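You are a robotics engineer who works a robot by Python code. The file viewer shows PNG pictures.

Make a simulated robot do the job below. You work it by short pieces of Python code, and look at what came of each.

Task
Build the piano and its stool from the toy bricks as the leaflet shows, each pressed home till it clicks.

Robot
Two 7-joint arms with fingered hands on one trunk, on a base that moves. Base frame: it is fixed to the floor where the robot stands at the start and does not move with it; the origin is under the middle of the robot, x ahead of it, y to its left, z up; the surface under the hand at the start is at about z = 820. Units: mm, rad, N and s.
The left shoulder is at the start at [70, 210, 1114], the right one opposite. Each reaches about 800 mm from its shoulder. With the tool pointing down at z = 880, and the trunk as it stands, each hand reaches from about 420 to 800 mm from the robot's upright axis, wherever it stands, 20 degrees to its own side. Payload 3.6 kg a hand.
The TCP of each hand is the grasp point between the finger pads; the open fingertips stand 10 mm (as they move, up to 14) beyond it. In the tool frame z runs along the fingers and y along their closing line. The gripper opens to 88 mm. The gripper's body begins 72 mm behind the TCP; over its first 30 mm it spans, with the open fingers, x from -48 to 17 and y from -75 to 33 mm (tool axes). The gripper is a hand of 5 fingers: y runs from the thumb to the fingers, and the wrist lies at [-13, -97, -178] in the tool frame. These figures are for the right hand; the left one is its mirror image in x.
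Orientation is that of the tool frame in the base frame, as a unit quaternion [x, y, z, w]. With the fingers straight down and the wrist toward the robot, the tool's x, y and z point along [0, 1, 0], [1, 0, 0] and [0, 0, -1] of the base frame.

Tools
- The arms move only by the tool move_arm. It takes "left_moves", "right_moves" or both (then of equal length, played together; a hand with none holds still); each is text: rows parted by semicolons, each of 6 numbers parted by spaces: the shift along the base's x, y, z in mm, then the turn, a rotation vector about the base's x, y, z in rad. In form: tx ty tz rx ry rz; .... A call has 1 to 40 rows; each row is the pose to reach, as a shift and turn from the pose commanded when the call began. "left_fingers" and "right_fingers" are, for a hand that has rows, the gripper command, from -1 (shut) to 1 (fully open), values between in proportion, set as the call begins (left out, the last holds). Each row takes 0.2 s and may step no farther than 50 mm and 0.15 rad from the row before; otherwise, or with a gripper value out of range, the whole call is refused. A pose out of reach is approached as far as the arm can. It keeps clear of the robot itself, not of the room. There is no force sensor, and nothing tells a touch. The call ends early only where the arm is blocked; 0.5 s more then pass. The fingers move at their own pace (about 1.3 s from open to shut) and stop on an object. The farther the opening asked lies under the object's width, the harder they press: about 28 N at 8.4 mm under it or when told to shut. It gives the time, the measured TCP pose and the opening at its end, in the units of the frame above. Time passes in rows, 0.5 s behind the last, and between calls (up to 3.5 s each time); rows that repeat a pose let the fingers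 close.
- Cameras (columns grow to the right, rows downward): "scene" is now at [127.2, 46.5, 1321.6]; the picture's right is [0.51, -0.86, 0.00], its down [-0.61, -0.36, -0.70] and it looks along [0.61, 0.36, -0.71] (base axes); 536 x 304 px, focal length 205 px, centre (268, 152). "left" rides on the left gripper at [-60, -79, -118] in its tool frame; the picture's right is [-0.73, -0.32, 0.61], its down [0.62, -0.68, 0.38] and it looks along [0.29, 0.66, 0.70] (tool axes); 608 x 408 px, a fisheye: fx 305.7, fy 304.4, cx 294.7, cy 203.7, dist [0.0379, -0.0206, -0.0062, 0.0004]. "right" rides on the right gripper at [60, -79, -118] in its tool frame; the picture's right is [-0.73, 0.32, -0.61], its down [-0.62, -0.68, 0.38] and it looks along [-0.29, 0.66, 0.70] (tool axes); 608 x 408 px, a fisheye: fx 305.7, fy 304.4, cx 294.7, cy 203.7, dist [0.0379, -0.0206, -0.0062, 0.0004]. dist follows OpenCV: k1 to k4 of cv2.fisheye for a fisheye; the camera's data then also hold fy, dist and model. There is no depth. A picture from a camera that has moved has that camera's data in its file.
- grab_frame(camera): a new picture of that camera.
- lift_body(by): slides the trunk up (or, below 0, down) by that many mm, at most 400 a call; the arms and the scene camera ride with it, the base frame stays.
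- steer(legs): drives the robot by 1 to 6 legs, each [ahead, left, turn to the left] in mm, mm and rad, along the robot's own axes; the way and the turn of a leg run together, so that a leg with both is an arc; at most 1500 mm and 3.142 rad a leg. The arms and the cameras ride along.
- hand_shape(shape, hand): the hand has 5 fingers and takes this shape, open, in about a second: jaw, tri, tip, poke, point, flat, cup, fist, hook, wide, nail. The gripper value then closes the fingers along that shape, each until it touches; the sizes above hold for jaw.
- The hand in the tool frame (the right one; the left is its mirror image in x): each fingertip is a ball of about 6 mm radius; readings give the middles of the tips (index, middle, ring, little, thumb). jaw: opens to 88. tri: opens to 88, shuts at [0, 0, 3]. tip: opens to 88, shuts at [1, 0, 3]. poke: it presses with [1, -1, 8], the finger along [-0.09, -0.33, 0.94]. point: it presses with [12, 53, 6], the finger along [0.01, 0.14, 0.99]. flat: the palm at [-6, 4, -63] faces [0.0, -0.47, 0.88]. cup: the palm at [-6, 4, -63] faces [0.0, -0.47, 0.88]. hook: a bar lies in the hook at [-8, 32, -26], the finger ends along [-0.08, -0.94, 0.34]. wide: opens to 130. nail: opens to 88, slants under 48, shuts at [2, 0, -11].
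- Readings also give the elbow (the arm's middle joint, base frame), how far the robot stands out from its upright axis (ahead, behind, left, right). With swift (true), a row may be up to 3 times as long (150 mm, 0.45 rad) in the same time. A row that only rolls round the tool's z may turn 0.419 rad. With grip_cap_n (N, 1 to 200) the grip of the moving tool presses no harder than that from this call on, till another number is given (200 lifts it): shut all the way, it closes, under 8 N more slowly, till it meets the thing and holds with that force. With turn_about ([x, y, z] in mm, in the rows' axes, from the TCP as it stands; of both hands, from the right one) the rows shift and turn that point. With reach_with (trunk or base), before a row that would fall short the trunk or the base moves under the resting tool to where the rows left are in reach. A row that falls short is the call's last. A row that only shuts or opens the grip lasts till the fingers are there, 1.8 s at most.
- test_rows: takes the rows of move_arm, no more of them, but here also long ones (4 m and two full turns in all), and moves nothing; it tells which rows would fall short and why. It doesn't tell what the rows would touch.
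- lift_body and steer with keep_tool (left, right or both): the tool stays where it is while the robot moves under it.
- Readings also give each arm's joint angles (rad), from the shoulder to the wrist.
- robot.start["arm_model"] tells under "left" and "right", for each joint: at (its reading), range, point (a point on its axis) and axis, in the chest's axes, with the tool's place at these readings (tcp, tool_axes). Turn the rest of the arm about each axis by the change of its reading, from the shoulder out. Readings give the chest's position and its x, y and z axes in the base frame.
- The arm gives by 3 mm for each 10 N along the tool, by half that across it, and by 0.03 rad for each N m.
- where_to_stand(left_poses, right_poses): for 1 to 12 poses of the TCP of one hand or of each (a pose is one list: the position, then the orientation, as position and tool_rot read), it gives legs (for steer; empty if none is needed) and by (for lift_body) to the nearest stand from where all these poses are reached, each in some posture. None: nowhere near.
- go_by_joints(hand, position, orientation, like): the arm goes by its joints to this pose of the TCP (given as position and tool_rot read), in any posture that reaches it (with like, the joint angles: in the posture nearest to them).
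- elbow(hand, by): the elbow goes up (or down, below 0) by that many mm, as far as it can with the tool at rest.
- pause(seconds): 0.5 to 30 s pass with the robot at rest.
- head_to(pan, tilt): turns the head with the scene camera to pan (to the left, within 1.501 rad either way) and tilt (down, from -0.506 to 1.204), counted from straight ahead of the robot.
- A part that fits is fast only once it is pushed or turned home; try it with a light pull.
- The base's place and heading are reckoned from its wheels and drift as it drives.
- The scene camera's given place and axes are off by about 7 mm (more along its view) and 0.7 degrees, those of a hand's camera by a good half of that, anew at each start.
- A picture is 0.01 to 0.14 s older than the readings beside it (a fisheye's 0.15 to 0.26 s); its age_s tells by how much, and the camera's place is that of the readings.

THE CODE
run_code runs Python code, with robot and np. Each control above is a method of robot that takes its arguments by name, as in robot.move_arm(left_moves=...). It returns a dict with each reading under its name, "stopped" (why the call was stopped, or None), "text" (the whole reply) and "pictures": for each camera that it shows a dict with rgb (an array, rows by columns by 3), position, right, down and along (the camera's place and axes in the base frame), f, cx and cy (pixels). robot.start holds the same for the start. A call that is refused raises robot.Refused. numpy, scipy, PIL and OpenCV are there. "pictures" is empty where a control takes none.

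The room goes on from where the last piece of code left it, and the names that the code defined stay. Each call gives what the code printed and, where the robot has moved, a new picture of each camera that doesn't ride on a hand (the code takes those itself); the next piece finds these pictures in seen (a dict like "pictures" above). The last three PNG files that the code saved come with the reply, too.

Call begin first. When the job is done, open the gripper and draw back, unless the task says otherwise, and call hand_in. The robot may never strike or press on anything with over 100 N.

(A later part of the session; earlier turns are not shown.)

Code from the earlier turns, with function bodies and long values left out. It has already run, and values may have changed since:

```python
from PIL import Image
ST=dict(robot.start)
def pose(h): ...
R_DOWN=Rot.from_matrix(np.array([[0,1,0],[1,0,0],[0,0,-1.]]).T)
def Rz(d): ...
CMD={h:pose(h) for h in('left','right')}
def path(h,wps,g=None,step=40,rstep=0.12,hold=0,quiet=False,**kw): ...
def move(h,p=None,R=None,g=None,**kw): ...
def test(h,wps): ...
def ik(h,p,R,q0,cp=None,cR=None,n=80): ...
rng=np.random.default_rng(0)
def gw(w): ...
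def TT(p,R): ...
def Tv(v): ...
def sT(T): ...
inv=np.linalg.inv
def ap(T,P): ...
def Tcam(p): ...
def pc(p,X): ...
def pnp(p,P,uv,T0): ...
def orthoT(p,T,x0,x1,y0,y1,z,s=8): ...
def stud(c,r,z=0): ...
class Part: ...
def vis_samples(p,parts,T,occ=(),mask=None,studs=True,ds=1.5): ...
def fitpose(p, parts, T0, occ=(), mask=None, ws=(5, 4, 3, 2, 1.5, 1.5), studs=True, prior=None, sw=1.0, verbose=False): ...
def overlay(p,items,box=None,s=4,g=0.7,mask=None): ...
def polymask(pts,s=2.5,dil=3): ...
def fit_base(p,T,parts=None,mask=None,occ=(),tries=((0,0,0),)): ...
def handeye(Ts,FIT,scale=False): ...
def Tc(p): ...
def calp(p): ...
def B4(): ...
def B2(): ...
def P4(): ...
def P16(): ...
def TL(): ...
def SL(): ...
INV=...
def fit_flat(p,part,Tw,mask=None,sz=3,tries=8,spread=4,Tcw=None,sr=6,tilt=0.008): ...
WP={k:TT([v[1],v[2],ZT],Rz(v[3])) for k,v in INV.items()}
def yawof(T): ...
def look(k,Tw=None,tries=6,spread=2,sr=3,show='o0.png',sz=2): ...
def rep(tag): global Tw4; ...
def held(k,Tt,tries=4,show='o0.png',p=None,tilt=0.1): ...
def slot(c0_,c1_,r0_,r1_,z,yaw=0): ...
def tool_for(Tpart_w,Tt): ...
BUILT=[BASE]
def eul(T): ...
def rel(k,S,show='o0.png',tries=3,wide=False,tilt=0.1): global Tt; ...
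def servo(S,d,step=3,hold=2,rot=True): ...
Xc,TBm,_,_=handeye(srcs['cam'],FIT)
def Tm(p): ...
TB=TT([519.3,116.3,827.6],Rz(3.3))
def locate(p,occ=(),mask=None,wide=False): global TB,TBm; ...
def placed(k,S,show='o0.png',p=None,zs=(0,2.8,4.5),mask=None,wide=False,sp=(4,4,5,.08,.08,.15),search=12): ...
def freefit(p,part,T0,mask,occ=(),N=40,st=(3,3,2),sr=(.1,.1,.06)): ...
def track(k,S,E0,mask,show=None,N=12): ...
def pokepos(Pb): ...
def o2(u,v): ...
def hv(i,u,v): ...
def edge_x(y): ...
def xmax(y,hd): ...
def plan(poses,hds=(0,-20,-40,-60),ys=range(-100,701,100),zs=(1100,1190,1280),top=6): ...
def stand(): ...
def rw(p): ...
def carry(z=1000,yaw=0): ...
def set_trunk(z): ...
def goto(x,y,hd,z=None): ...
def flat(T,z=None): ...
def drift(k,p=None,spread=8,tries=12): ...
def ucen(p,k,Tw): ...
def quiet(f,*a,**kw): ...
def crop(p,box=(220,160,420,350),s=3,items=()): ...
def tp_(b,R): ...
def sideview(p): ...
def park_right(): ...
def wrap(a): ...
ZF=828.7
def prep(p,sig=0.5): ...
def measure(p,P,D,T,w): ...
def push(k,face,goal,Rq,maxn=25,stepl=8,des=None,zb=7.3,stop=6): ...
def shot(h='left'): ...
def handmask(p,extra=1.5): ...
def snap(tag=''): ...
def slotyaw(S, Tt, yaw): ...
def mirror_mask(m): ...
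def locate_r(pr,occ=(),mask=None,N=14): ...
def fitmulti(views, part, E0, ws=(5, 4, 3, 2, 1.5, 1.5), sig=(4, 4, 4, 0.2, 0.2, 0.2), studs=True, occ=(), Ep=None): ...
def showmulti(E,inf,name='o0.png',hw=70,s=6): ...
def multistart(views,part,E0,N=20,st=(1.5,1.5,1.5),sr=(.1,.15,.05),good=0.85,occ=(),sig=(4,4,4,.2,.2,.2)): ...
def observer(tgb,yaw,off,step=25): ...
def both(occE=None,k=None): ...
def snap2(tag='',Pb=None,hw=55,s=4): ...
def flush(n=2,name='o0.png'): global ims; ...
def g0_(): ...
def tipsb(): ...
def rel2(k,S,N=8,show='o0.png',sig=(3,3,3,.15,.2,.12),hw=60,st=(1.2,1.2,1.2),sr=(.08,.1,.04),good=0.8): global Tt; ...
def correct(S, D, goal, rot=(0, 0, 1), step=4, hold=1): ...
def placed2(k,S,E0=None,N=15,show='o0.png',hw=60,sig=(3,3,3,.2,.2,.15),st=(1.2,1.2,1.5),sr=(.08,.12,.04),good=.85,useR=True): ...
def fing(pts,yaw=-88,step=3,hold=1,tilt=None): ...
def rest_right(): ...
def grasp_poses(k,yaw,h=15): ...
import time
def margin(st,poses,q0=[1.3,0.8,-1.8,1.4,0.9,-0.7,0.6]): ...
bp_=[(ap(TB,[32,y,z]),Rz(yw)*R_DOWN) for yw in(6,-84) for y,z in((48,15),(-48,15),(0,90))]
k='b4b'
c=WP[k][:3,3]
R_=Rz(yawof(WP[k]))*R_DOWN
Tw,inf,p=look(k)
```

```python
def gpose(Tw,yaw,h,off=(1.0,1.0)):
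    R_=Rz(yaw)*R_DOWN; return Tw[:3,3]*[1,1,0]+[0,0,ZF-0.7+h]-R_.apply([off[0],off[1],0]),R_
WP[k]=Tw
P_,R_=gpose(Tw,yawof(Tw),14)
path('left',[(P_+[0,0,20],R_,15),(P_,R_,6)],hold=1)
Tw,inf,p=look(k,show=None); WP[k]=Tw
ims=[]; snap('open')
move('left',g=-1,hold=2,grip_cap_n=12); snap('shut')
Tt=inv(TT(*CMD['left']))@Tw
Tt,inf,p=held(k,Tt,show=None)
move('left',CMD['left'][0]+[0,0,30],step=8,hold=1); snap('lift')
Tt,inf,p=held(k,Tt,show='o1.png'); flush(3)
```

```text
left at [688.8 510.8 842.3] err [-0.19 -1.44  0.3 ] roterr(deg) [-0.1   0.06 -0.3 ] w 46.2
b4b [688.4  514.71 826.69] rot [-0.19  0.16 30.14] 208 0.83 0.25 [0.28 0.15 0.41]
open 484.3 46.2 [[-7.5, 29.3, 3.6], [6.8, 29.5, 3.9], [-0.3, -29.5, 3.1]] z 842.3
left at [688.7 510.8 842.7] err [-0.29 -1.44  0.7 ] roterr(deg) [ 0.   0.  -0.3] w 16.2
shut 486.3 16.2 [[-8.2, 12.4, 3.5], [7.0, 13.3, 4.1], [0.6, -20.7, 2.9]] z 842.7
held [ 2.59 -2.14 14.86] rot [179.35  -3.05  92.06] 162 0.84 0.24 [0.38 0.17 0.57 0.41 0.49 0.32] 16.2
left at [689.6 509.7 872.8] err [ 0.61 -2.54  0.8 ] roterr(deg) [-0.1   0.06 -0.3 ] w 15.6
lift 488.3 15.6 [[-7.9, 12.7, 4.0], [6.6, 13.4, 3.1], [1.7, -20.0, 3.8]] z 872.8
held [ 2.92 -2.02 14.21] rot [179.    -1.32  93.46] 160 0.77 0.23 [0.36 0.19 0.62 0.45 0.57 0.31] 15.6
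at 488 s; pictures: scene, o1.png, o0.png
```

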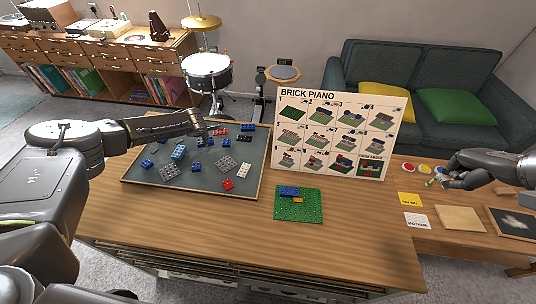

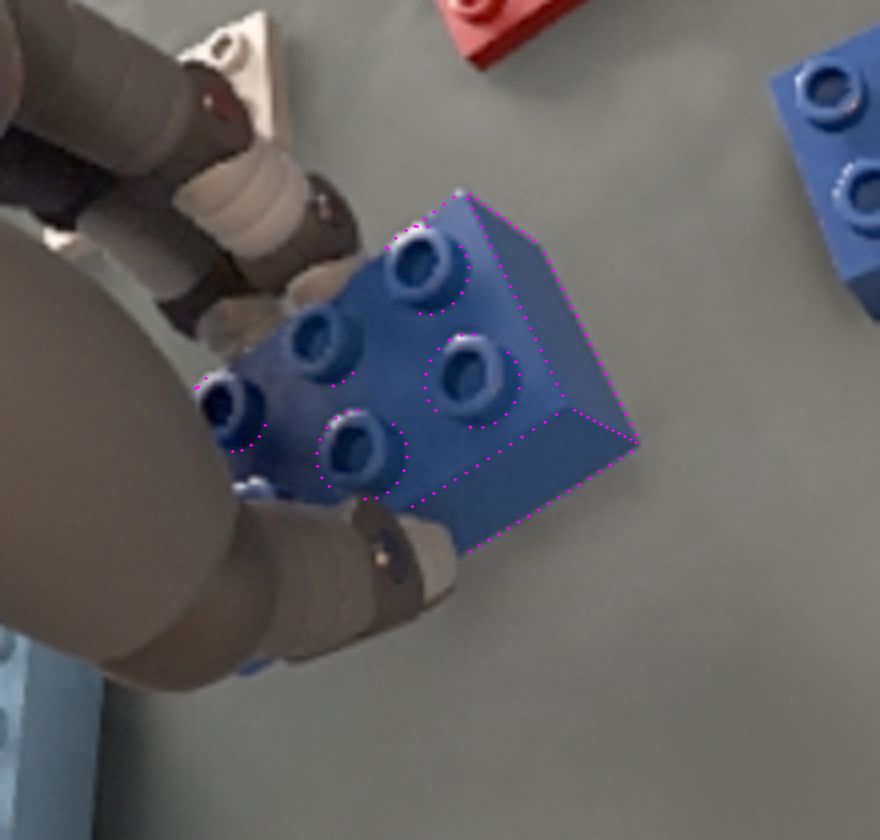

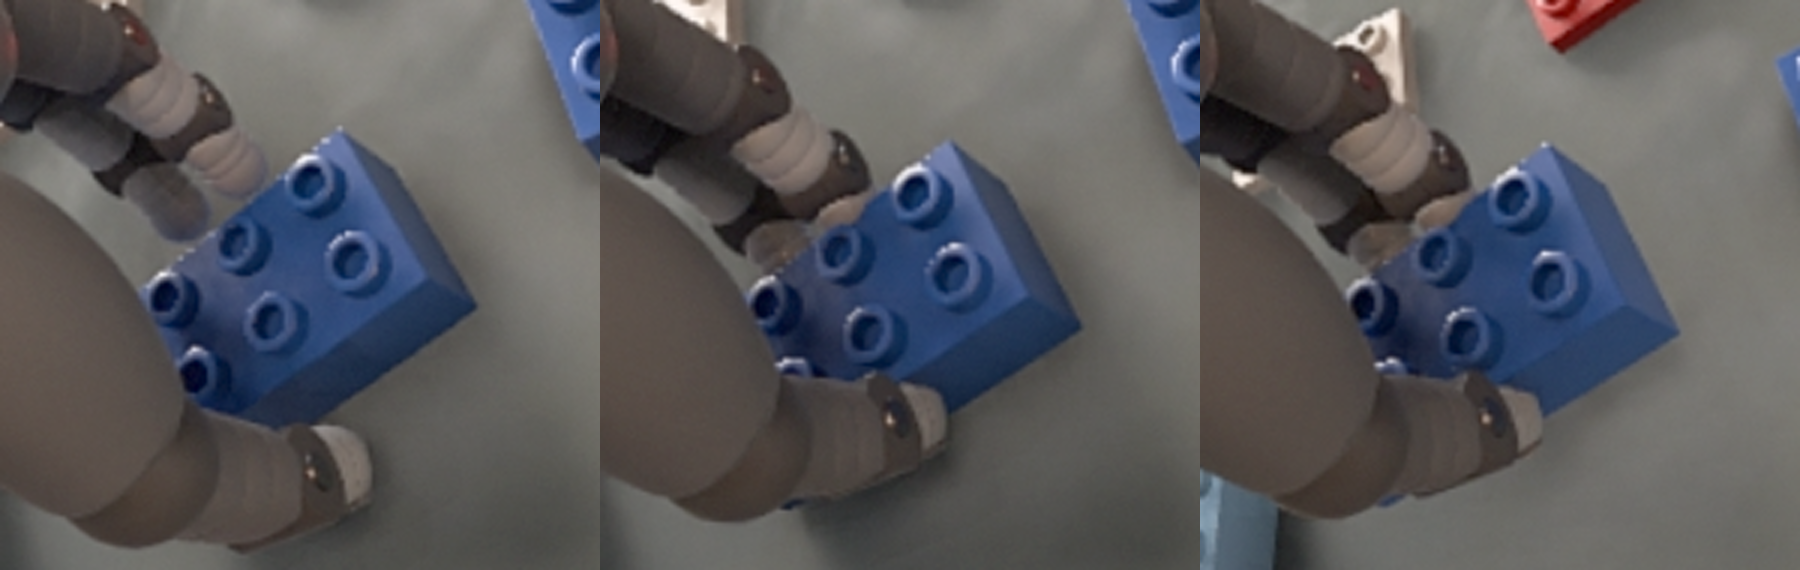

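```python
move('left',CMD['left'][0]+[0,0,50],step=20,quiet=True)
S=slotyaw(slot(5,8,5,6,0),Tt,5)
P_,R_=tool_for(TB@S,Tt); print(P_,yawof(TT([0,0,0],R_*R_DOWN.inv())))
P_=ap(TB,S[:3,3]+[0,-3,45])-R_.apply(Tt[:3,3])
print(test('left',[(P_+[0,0,30],R_),(P_-[0,0,50],R_)]))
path('left',[([540,300,930],R_,35),(P_+[0,0,30],R_,35),(P_,R_,12)],hold=1)
print(ST['left_joint angles'])
E,p=rel(k,S,wide=True)
```

```text
[561.55  87.08 842.2 ] 9.644185031270409
every row is in reach
left fingertips at the last pose, as now bent (base frame): [[576.0, 77.0, 834.0], [574.0, 92.0, 835.0], [554.0, 101.0, 893.0], [551.0, 111.0, 897.0], [542.0, 80.0, 834.0]]
left at [561.2  82.6 886. ] err [-0.64 -1.29 -1.19] roterr(deg) [ 0.02 -0.09 -0.  ] w 15.5
[1.466, -0.017, -2.089, 1.489, 0.798, -1.272, 2.009]
rel [-1.2  -7.   44.92] rot [ 1.05 -0.22  0.31] | in hand [ 2.83 -1.95 14.17] [-0.18  1.31 -3.31] | inl 0.85 0.82 w 15.5 TB [524.9  122.24 828.19]
at 494 s; pictures: scene, o0.png
```

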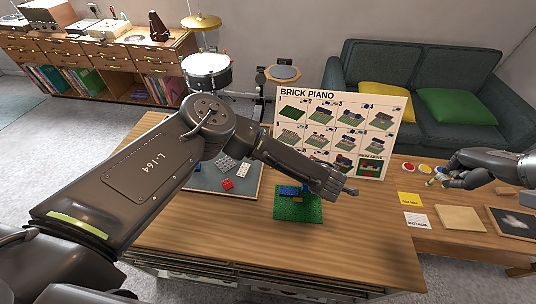

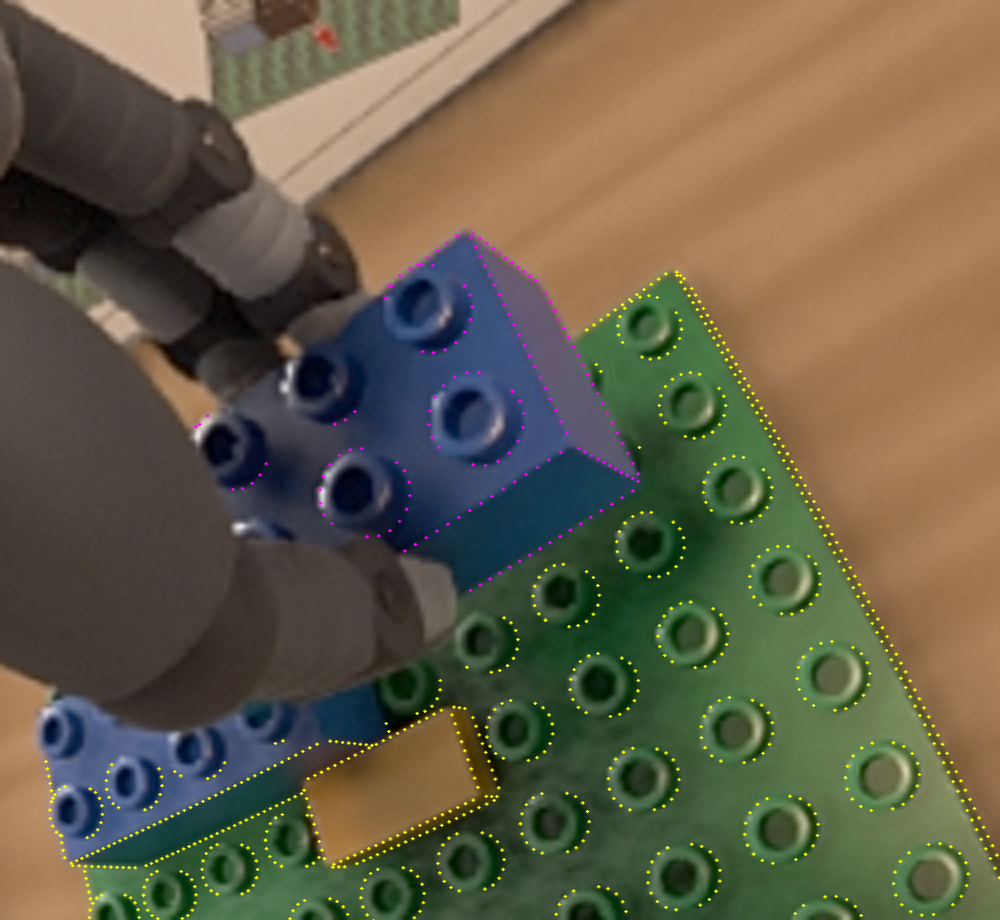

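```python
servo(S,[1,-2,27],step=6,hold=1); E,p=rel(k,S,show=None)
servo(S,[1,-2,14],step=4,hold=1); E,p=rel(k,S,show=None)
servo(S,[1,-1.2,8],step=3,hold=1); E,p=rel(k,S)
print(S[:3,:3])
```

```text
rel [ 2.53 -2.51 28.54] rot [ 0.36 -0.37 -0.23] | in hand [ 2.95 -1.73 14.36] [-0.16  1.13 -3.39] | inl 0.79 0.80 w 15.5 TB [523.38 122.46 826.39]
rel [ 1.24 -1.85 14.27] rot [-0.17  0.36 -0.1 ] | in hand [ 2.98 -1.65 14.59] [-0.33  1.16 -3.34] | inl 0.79 0.79 w 15.5 TB [523.23 122.24 825.7 ]
rel [ 1.17 -1.14  8.37] rot [-0.57  0.37 -0.17] | in hand [ 2.99 -1.5  14.91] [-0.72  1.26 -3.5 ] | inl 0.81 0.80 w 15.5 TB [523.25 122.23 824.96]
[[1. 0. 0.]
 [0. 1. 0.]
 [0. 0. 1.]]
at 498 s; pictures: scene, o0.png
```

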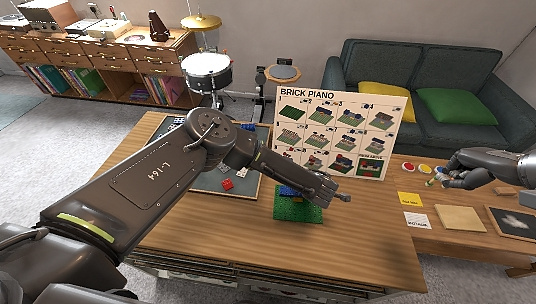

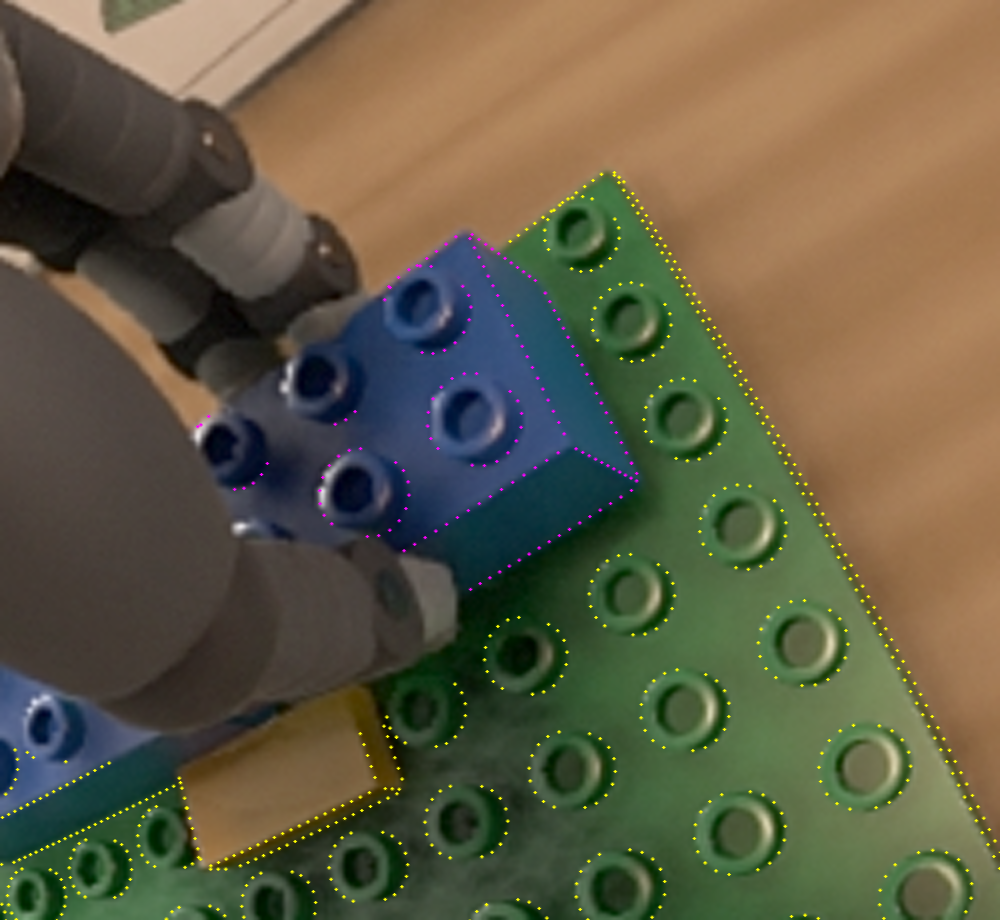

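```python
servo(S,[0.8,-0.6,5.3],step=2,hold=1); E,p=rel(k,S,show=None)
servo(S,[0.3,-0.2,3.2],step=1.5,hold=1); E,p=rel(k,S,show=None)
move('left',CMD['left'][0]-[0,0,2.5],step=1.5,hold=1); E,p=rel(k,S)
```

```text
rel [ 0.45 -1.13  4.7 ] rot [0.43 0.17 0.42] | in hand [ 3.17 -1.48 14.88] [ 0.1   1.36 -3.37] | inl 0.82 0.81 w 15.5 TB [523.67 123.18 825.78]
rel [ 0.36 -0.02  3.9 ] rot [1.87 0.4  0.27] | in hand [ 3.3  -1.34 14.94] [ 1.47  1.88 -3.32] | inl 0.85 0.81 w 15.7 TB [523.85 123.25 824.81]
left at [562.3  89.7 844.5] err [ 1.58 -1.89  3.05] roterr(deg) [ 0.29  0.1  -0.02] w 16.2
rel [0.83 0.69 3.12] rot [1.87 1.17 1.08] | in hand [ 3.35 -1.17 14.96] [ 1.49  2.65 -2.29] | inl 0.84 0.82 w 16.2 TB [523.51 122.43 823.06]
at 500 s; pictures: scene, o0.png
```

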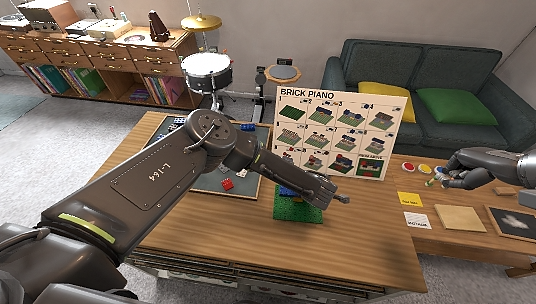

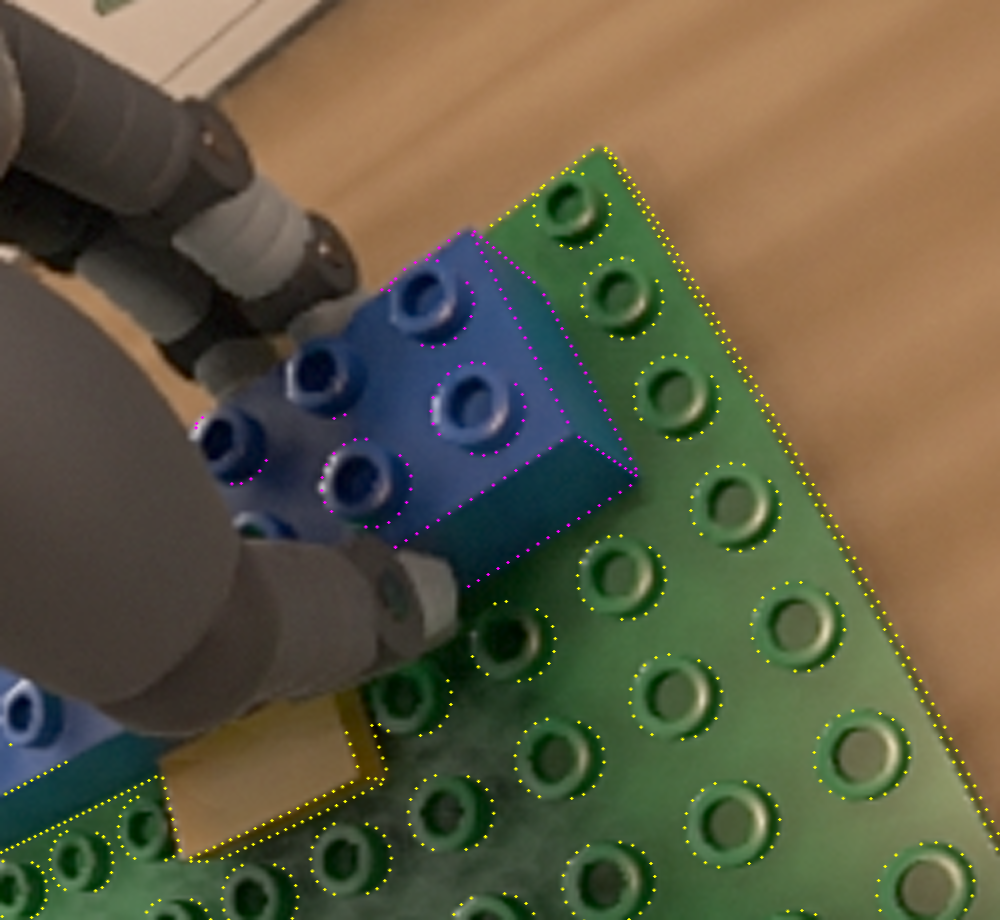

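```python
for i in range(3):
    move('left',CMD['left'][0]-[0,0,3],step=1.5,hold=1); E,p=rel(k,S)
    if E[2,3]<1: break
```

```text
left at [561.9  89.6 844.1] err [ 1.18 -1.99  5.65] roterr(deg) [ 0.3  -0.06  0.07] w 16.4
rel [0.77 0.62 3.13] rot [1.32 2.21 1.24] | in hand [ 3.23 -1.32 14.29] [ 0.96  3.85 -2.14] | inl 0.85 0.82 w 16.4 TB [523.41 122.37 820.82]
left at [561.8  89.6 843.6] err [ 1.08 -1.99  8.15] roterr(deg) [ 0.32 -0.22 -0.1 ] w 16.8
rel [0.75 0.64 3.21] rot [1.45 2.88 1.59] | in hand [ 3.27 -1.39 13.53] [ 1.1   4.58 -1.82] | inl 0.83 0.82 w 16.8 TB [523.34 122.39 818.53]
left at [562.8  89.6 844. ] err [ 2.08 -1.99 11.55] roterr(deg) [ 0.26 -0.47  0.06] w 17.1
rel [1.07 0.61 2.77] rot [1.58 2.93 1.64] | in hand [ 3.08 -1.31 13.38] [ 1.22  4.83 -1.8 ] | inl 0.83 0.82 w 17.1 TB [523.13 122.23 816.23]
at 502 s; pictures: scene, o0.png
```

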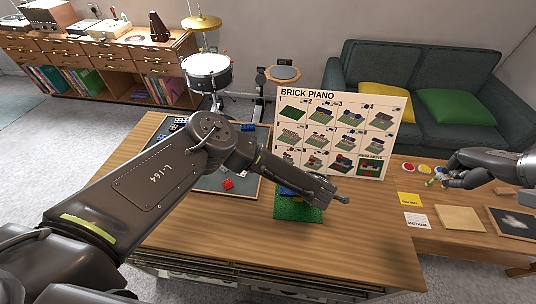

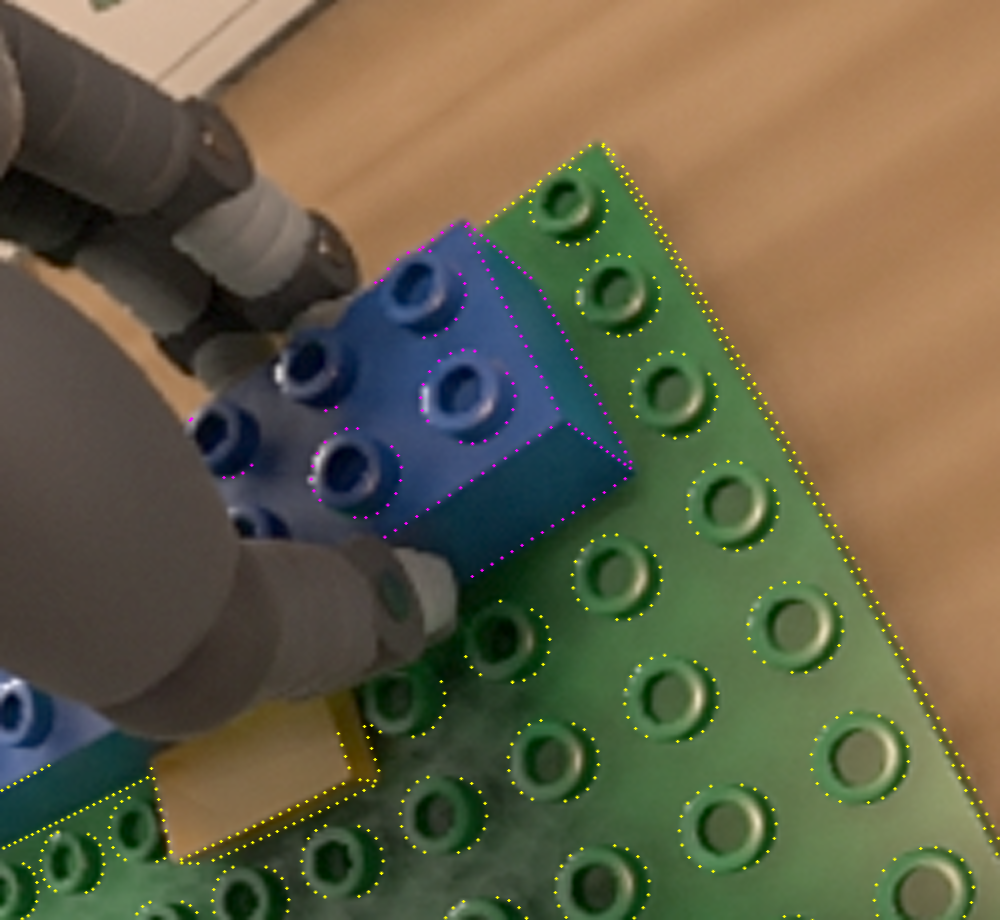

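```python
move('left',CMD['left'][0]+[0,0,11],step=2,hold=1); E,p=rel(k,S,show=None)
observer([32,-32,10],45,[-55,-165,145])
D,inf=rel2(k,S,hw=70)
```

```text
left at [561.   90.1 844.2] err [ 0.28 -1.49  0.75] roterr(deg) [ 0.29  0.1  -0.18] w 16.9
rel [1.14 0.57 2.97] rot [2.13 2.86 1.28] | in hand [ 3.02 -1.17 13.73] [ 1.69  4.45 -2.17] | inl 0.80 0.81 w 16.9 TB [523.23 122.23 826.47]
right at [601.66 -57.76 863.72]
rel [0.05 0.28 4.02] rot [1.71 3.16 1.92] | in hand [ 2.8  -2.23 13.09] | inl 0.65 (0.83 0.55) w 15.7 TB [523.28 122.27 826.05] t 506.7
at 507 s; pictures: scene, o0.png
```

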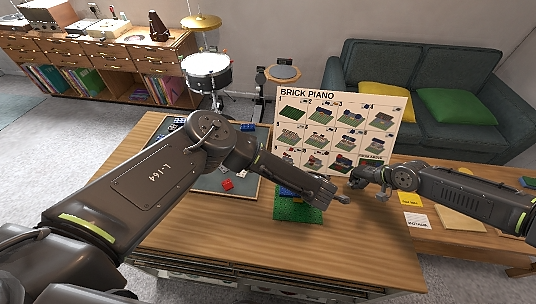

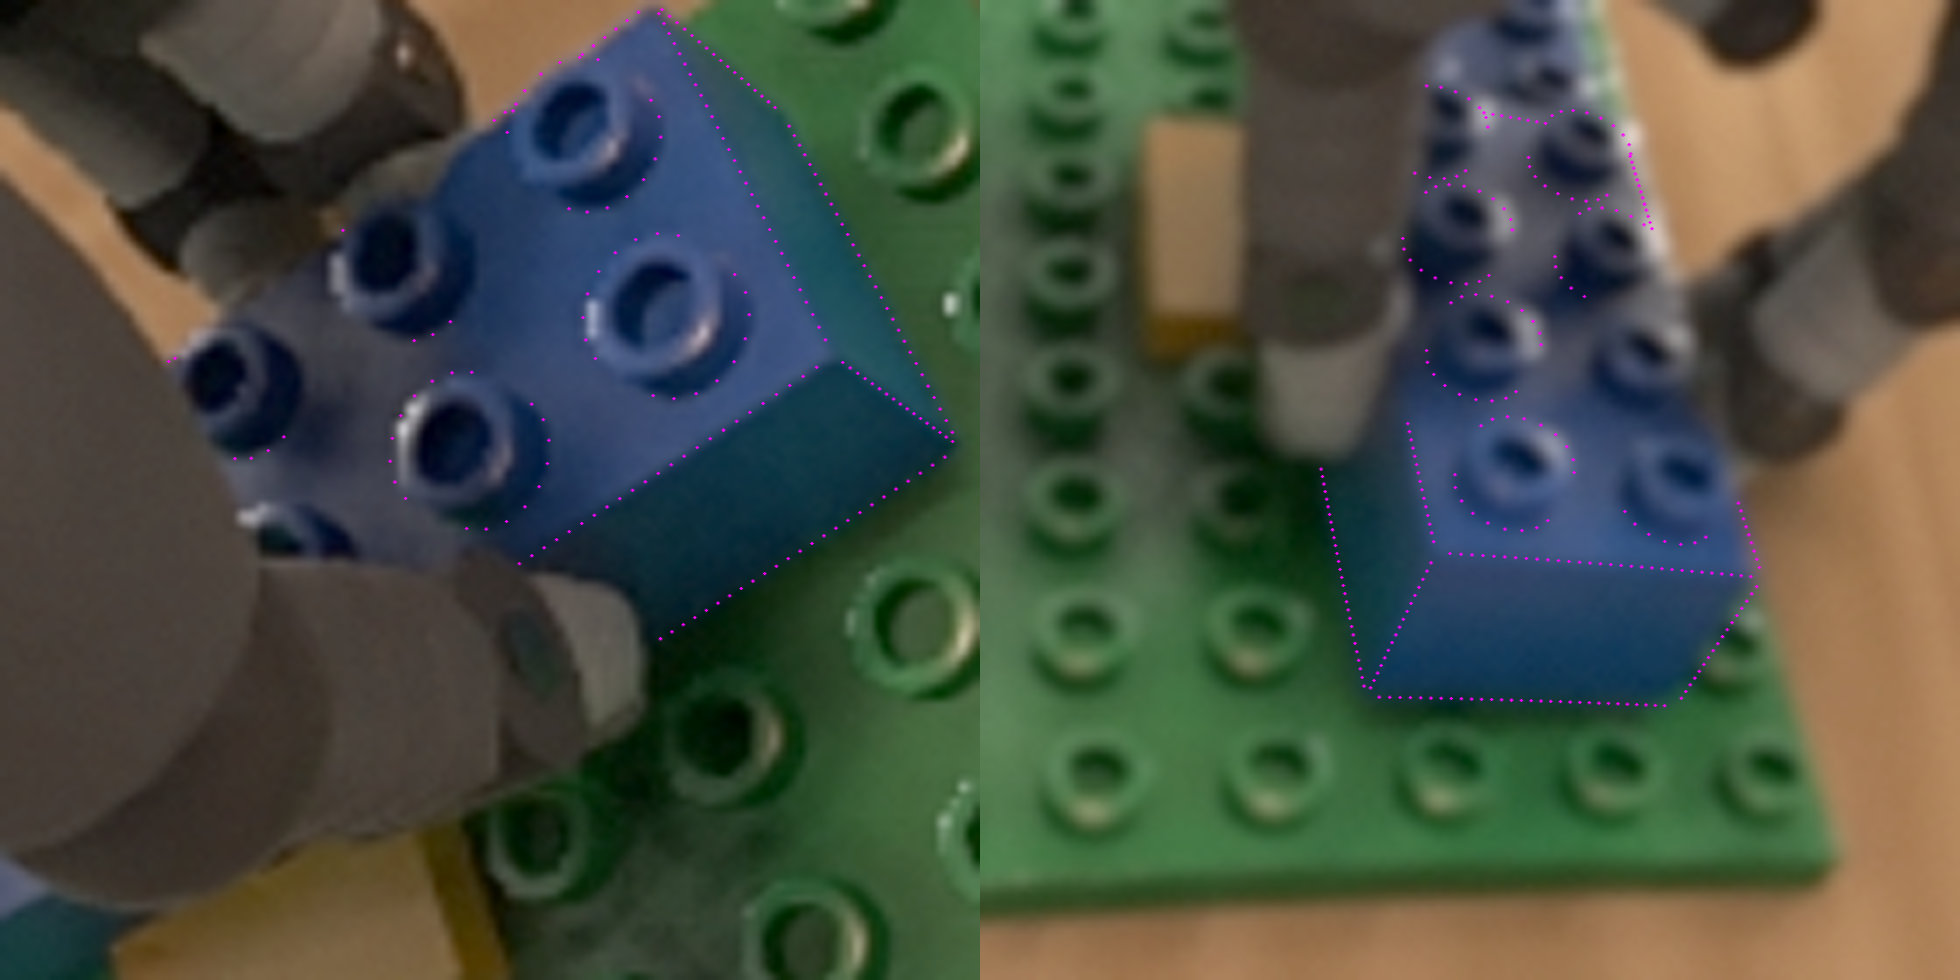

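```python
correct(S,D,[1.0,-0.8,8],rot=(1,1,1),step=2); D,inf=rel2(k,S,show=None,N=4)
correct(S,D,[1.2,-0.8,5.3],rot=(1,1,1),step=2); D,inf=rel2(k,S,hw=70,N=4)
```

```text
rel [ 0.59 -0.78  8.08] rot [-0.07  0.13  0.55] | in hand [ 2.6  -2.63 12.25] | inl 0.73 (0.78 0.67) w 15.7 TB [523.5  122.3  826.57] t 507.8
rel [ 1.42 -0.66  6.21] rot [-0.55 -0.15 -0.07] | in hand [ 2.61 -2.68 12.53] | inl 0.72 (0.78 0.67) w 15.7 TB [523.17 122.09 825.82] t 508.5
at 508 s; pictures: scene, o0.png
```

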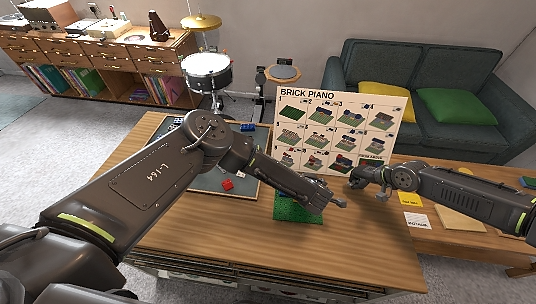

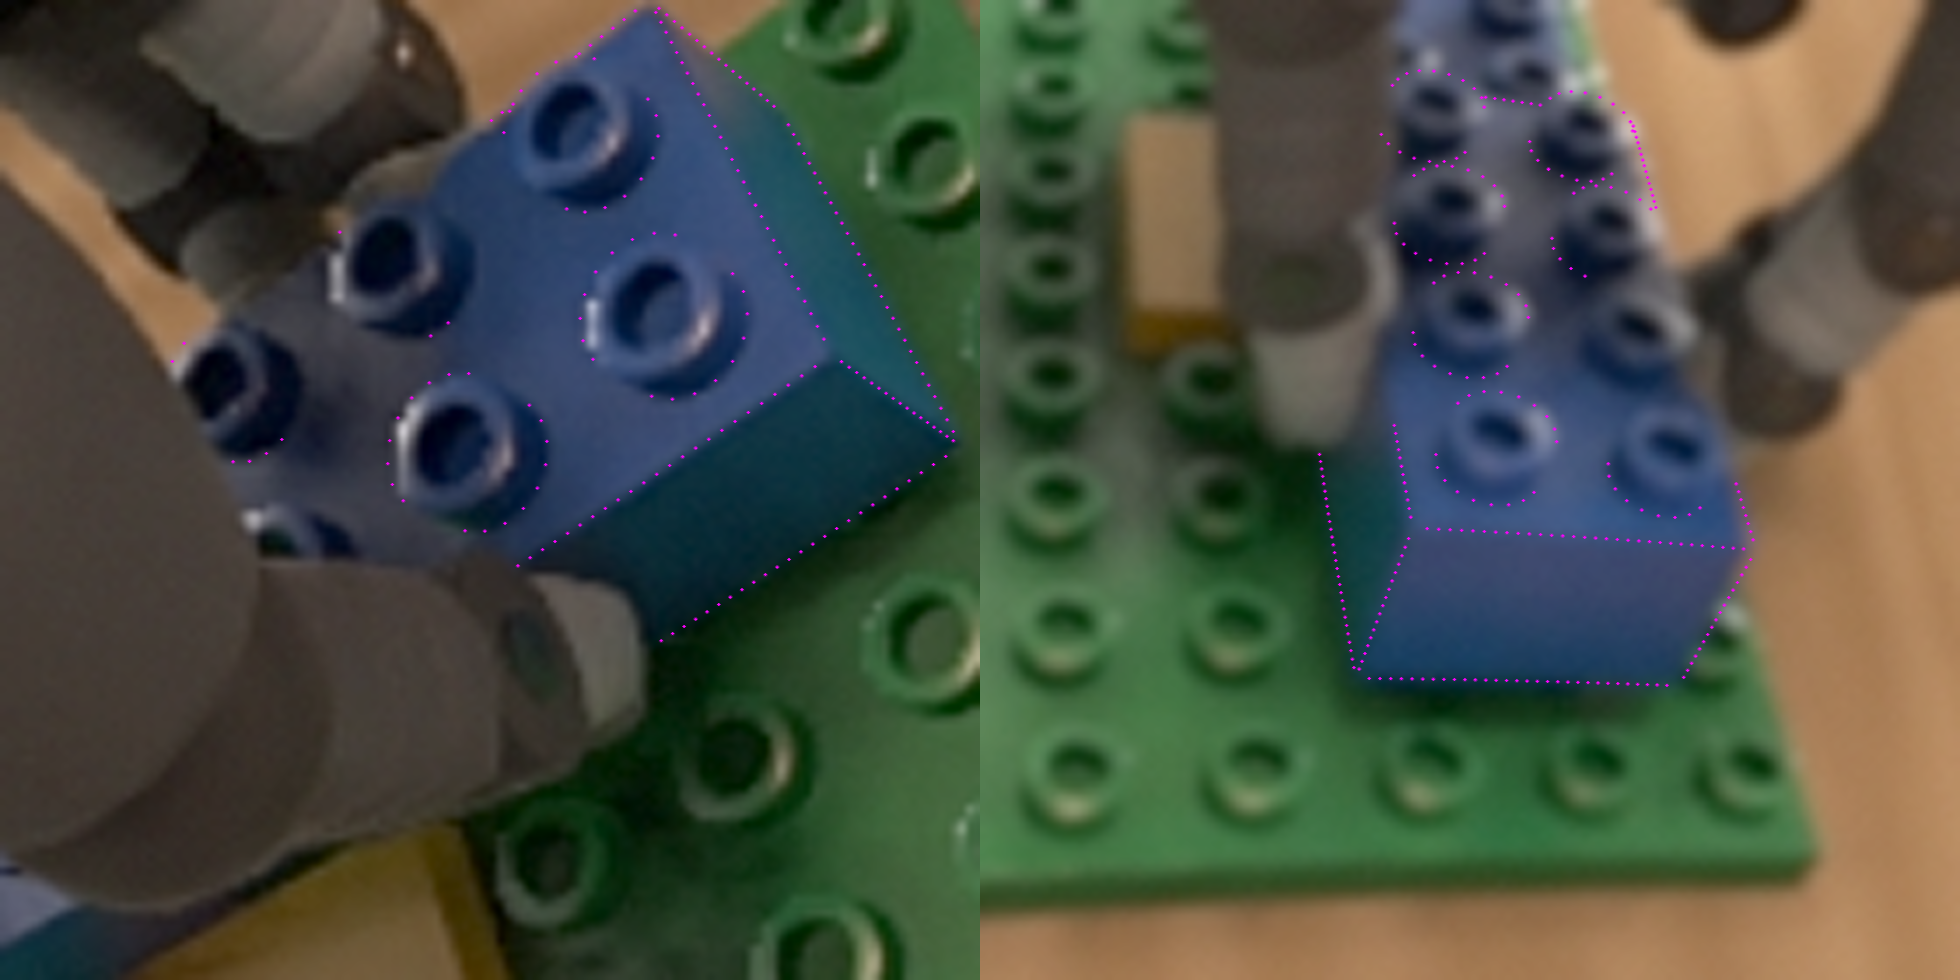

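```python
correct(S,D,[0.9,-0.5,3.0],rot=(0,0,0),step=2); D,inf=rel2(k,S,show=None,N=3)
for i in range(4):
    move('left',CMD['left'][0]-[0,0,3],step=1.5,hold=1); D,inf=rel2(k,S,hw=70,N=3)
    if D[2,3]<1 or np.abs(eul(D)[:2]).max()>2.5: break
```

```text
rel [ 1.03 -0.22  3.99] rot [-0.02  0.37 -0.36] | in hand [ 2.64 -2.89 12.2 ] | inl 0.68 (0.78 0.66) w 15.7 TB [522.73 121.71 825.2 ] t 509.2
left at [561.8  90.5 843.3] err [ 0.84 -0.47  4.69] roterr(deg) [ 0.   -0.21 -0.06] w 15.8
rel [0.15 0.41 3.15] rot [-0.12  0.52  0.3 ] | in hand [ 2.55 -3.06 12.02] | inl 0.69 (0.80 0.58) w 15.8 TB [523.57 121.15 823.26] t 509.8
left at [561.2  89.8 841.9] err [ 0.24 -1.17  6.29] roterr(deg) [ 0.   -0.21 -0.06] w 16.3
rel [0.12 0.37 2.92] rot [-0.07  0.9   0.25] | in hand [ 2.57 -3.24 11.33] | inl 0.71 (0.79 0.55) w 16.3 TB [523.36 121.21 821.19] t 510.6
left at [561.7  89.6 841.3] err [ 0.74 -1.37  8.69] roterr(deg) [ 0.01 -0.37 -0.06] w 16.6
rel [0.14 0.37 2.49] rot [-0.27  1.45  0.29] | in hand [ 2.79 -3.29 10.99] | inl 0.69 (0.76 0.50) w 16.6 TB [523.22 121.41 818.98] t 511.6
left at [561.6  88.8 839.4] err [ 0.64 -2.17  9.79] roterr(deg) [ 0.01 -0.37 -0.06] w 16.4
rel [0.28 0.32 0.28] rot [-1.33  1.71  0.27] | in hand [ 3.1  -3.17 11.46] | inl 0.70 (0.78 0.52) w 16.4 TB [523.21 121.76 817.73] t 512.3
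at 512 s; pictures: scene, o0.png
```

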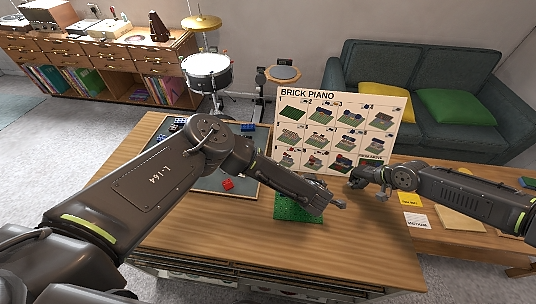

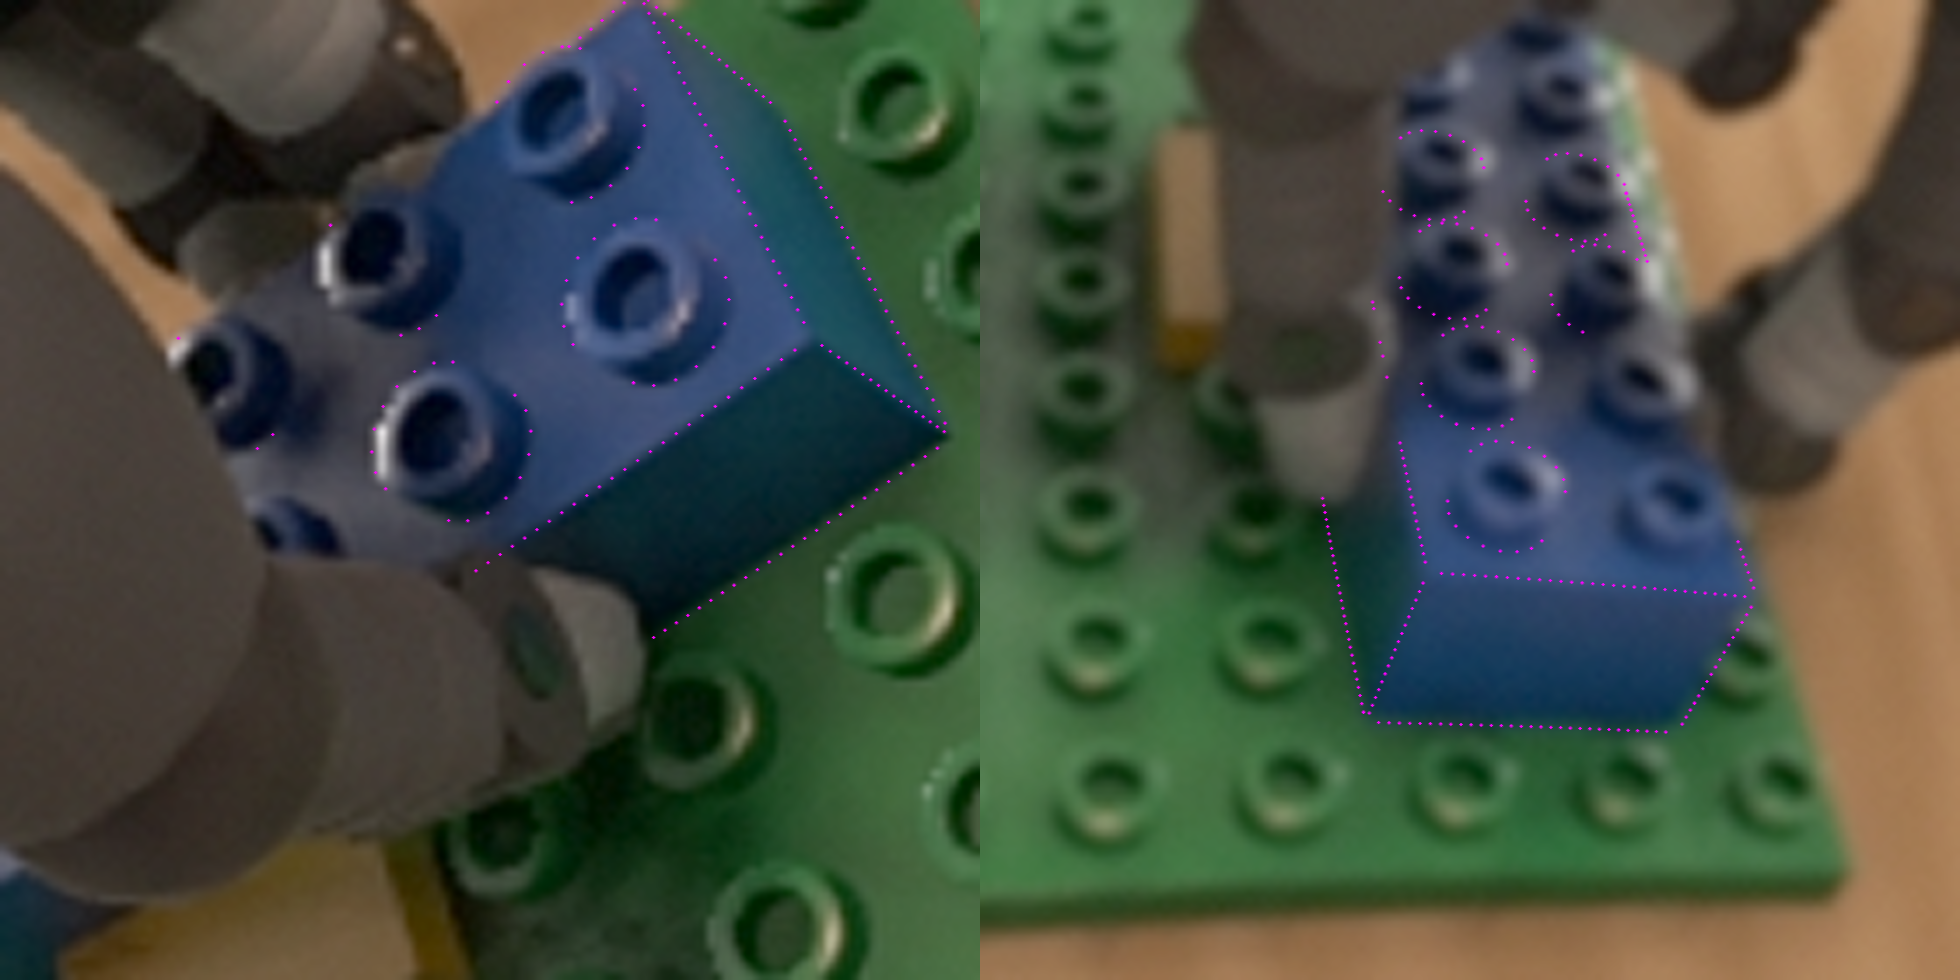

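```python
move('left',CMD['left'][0]-[0,0,3],step=1.5,hold=2); D,inf=rel2(k,S,show=None,N=3)
dz=pose('left')[0][2]-CMD['left'][0][2]
move('left',CMD['left'][0]+[0,0,dz-2],step=2.5,hold=1); D,inf=rel2(k,S,show=None,N=3)
move('left',g=gw(44),hold=2)
move('left',CMD['left'][0]+[0,0,25],step=4,hold=1)
E=placed2(k,S,E0=S,hw=70,N=5)
```

```text
left at [560.7  90.  838.2] err [-0.26 -0.97 11.59] roterr(deg) [ 0.18 -0.36 -0.22] w 16.5
rel [ 0.36  0.34 -0.31] rot [-0.45  1.45  0.21] | in hand [ 3.29 -3.26 11.32] | inl 0.75 (0.77 0.60) w 16.5 TB [522.97 121.86 815.4 ] t 513.3
left at [562.5  89.7 839.8] err [ 1.54 -1.27  3.6 ] roterr(deg) [ 0.01 -0.21 -0.23] w 16.0
rel [ 0.3   0.3  -0.16] rot [-0.35  1.61  0.16] | in hand [ 3.08 -3.11 11.75] | inl 0.78 (0.76 0.66) w 16.0 TB [523.21 121.67 824.35] t 514.3
left at [563.5  90.9 839.4] err [ 2.54 -0.07  3.2 ] roterr(deg) [-0.09  0.03 -0.23] w 48.0
left at [562.2  89.8 862.2] err [ 1.24 -1.17  1.  ] roterr(deg) [-0.   -0.04 -0.15] w 44.8
BASE FIT POOR 0.5208108152121695
placed b4b [ 0.52 -0.05  0.37] rot [-0.19  0.32 -0.38] inl 0.46 (0.52, 0.65) TB [523.21 121.67 824.35] 5.8
at 518 s; pictures: scene, o0.png
```

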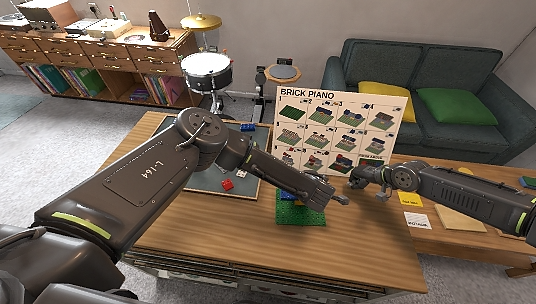

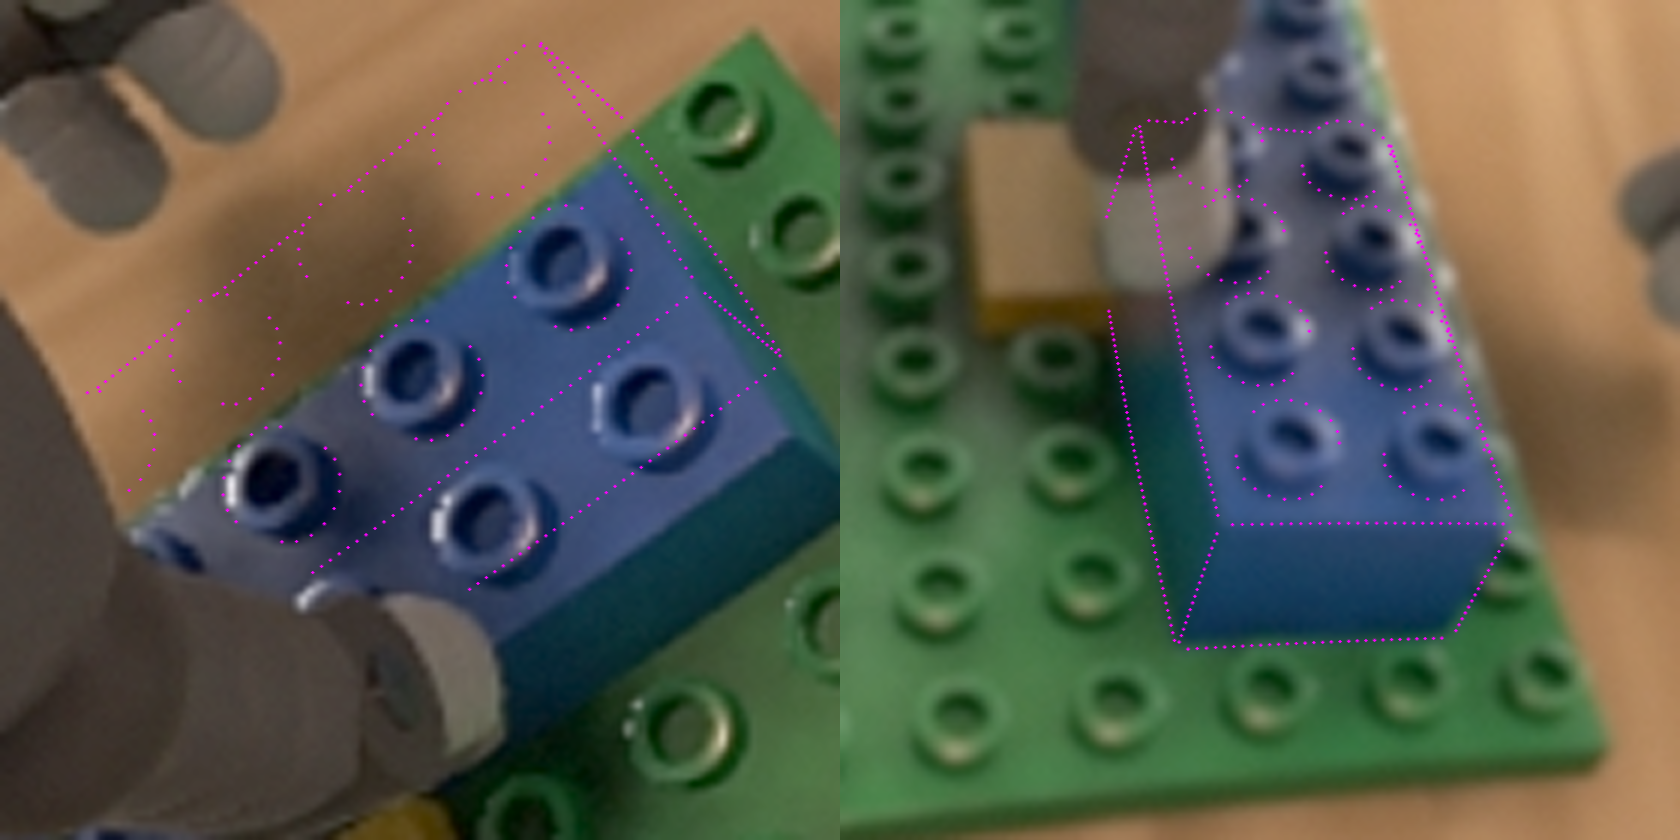

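```python
def locate(p,occ=(),mask=None,wide=False,parts=None,good=0.68):
    global TB,TBm
    m=handmask(p,2.5) if mask is None else mask; parts=BUILT if parts is None else parts
    best=None; starts=[inv(Tm(p))@TBm,inv(Tc(p))@TB]
    def one(T0,d,coarse,pr):
        T=T0@Tv(d)
        if coarse: T,inf=fitpose(p,parts,T,mask=m,occ=occ,studs=False,ws=(14,10,7,5,3),prior=(T,[5,5,2,.005,.005,.04]))
        return fitpose(p,parts,T,mask=m,occ=occ,ws=(5,4,3,2,1.5,1.5),prior=(T0,pr))
    for i in range(8):
        d=np.r_[rng.normal(0,3 if wide else 1.5,2),rng.normal(0,1),0,0,0]*(i>1)
        try: T,inf=one(starts[i%2],d,wide or i>3,[4,4,3,.01,.01,.02])
        except Exception: continue
        if best is None or inf['inl']>best[1]['inl']: best=(T,inf)
        if inf['inl']>good: break
    if best is None or best[1]['inl']<good-0.04:
        for i in range(30):
            d=np.r_[rng.normal(0,8,2),0,0,0,rng.normal(0,.06)]
            try: T,inf=one(starts[0],d,True,[15,15,3,.01,.01,.15])
            except Exception: continue
            if best is None or inf['inl']>best[1]['inl']: best=(T,inf)
            if inf['inl']>good: break
    T,inf=best
    if inf['inl']>0.55: TB=Tc(p)@T; TBm=Tm(p)@T
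    else: print('BASE FIT POOR',inf['inl'])
    return T,inf
def showbase(p,T,inf,name='o0.png',s=3):
    uv=pc(p,ap(T,inf['P'])); a=uv.min(0)-10; b=uv.max(0)+10
    Image.fromarray(overlay(p,[(uv,(255,255,0))],(a[0],a[1],b[0],b[1]),s)).save(name)
BUILT.append(INV[k][0].at(S))
move('left',CMD['left'][0]+[0,0,20],step=10,hold=1)
p=shot(); t0=time.time(); T,inf=locate(p,wide=True); print(sT(TB),inf['inl'],time.time()-t0); showbase(p,T,inf)
```

```text
left at [561.6  90.1 883.8] err [ 0.64 -0.87  2.6 ] roterr(deg) [-0.   -0.04 -0.15] w 44.7
[514.13 115.34 827.73] rot [-0.13  0.25  9.46] 0.695044139360866 19.363905668258667
at 519 s; pictures: scene, o0.png
```

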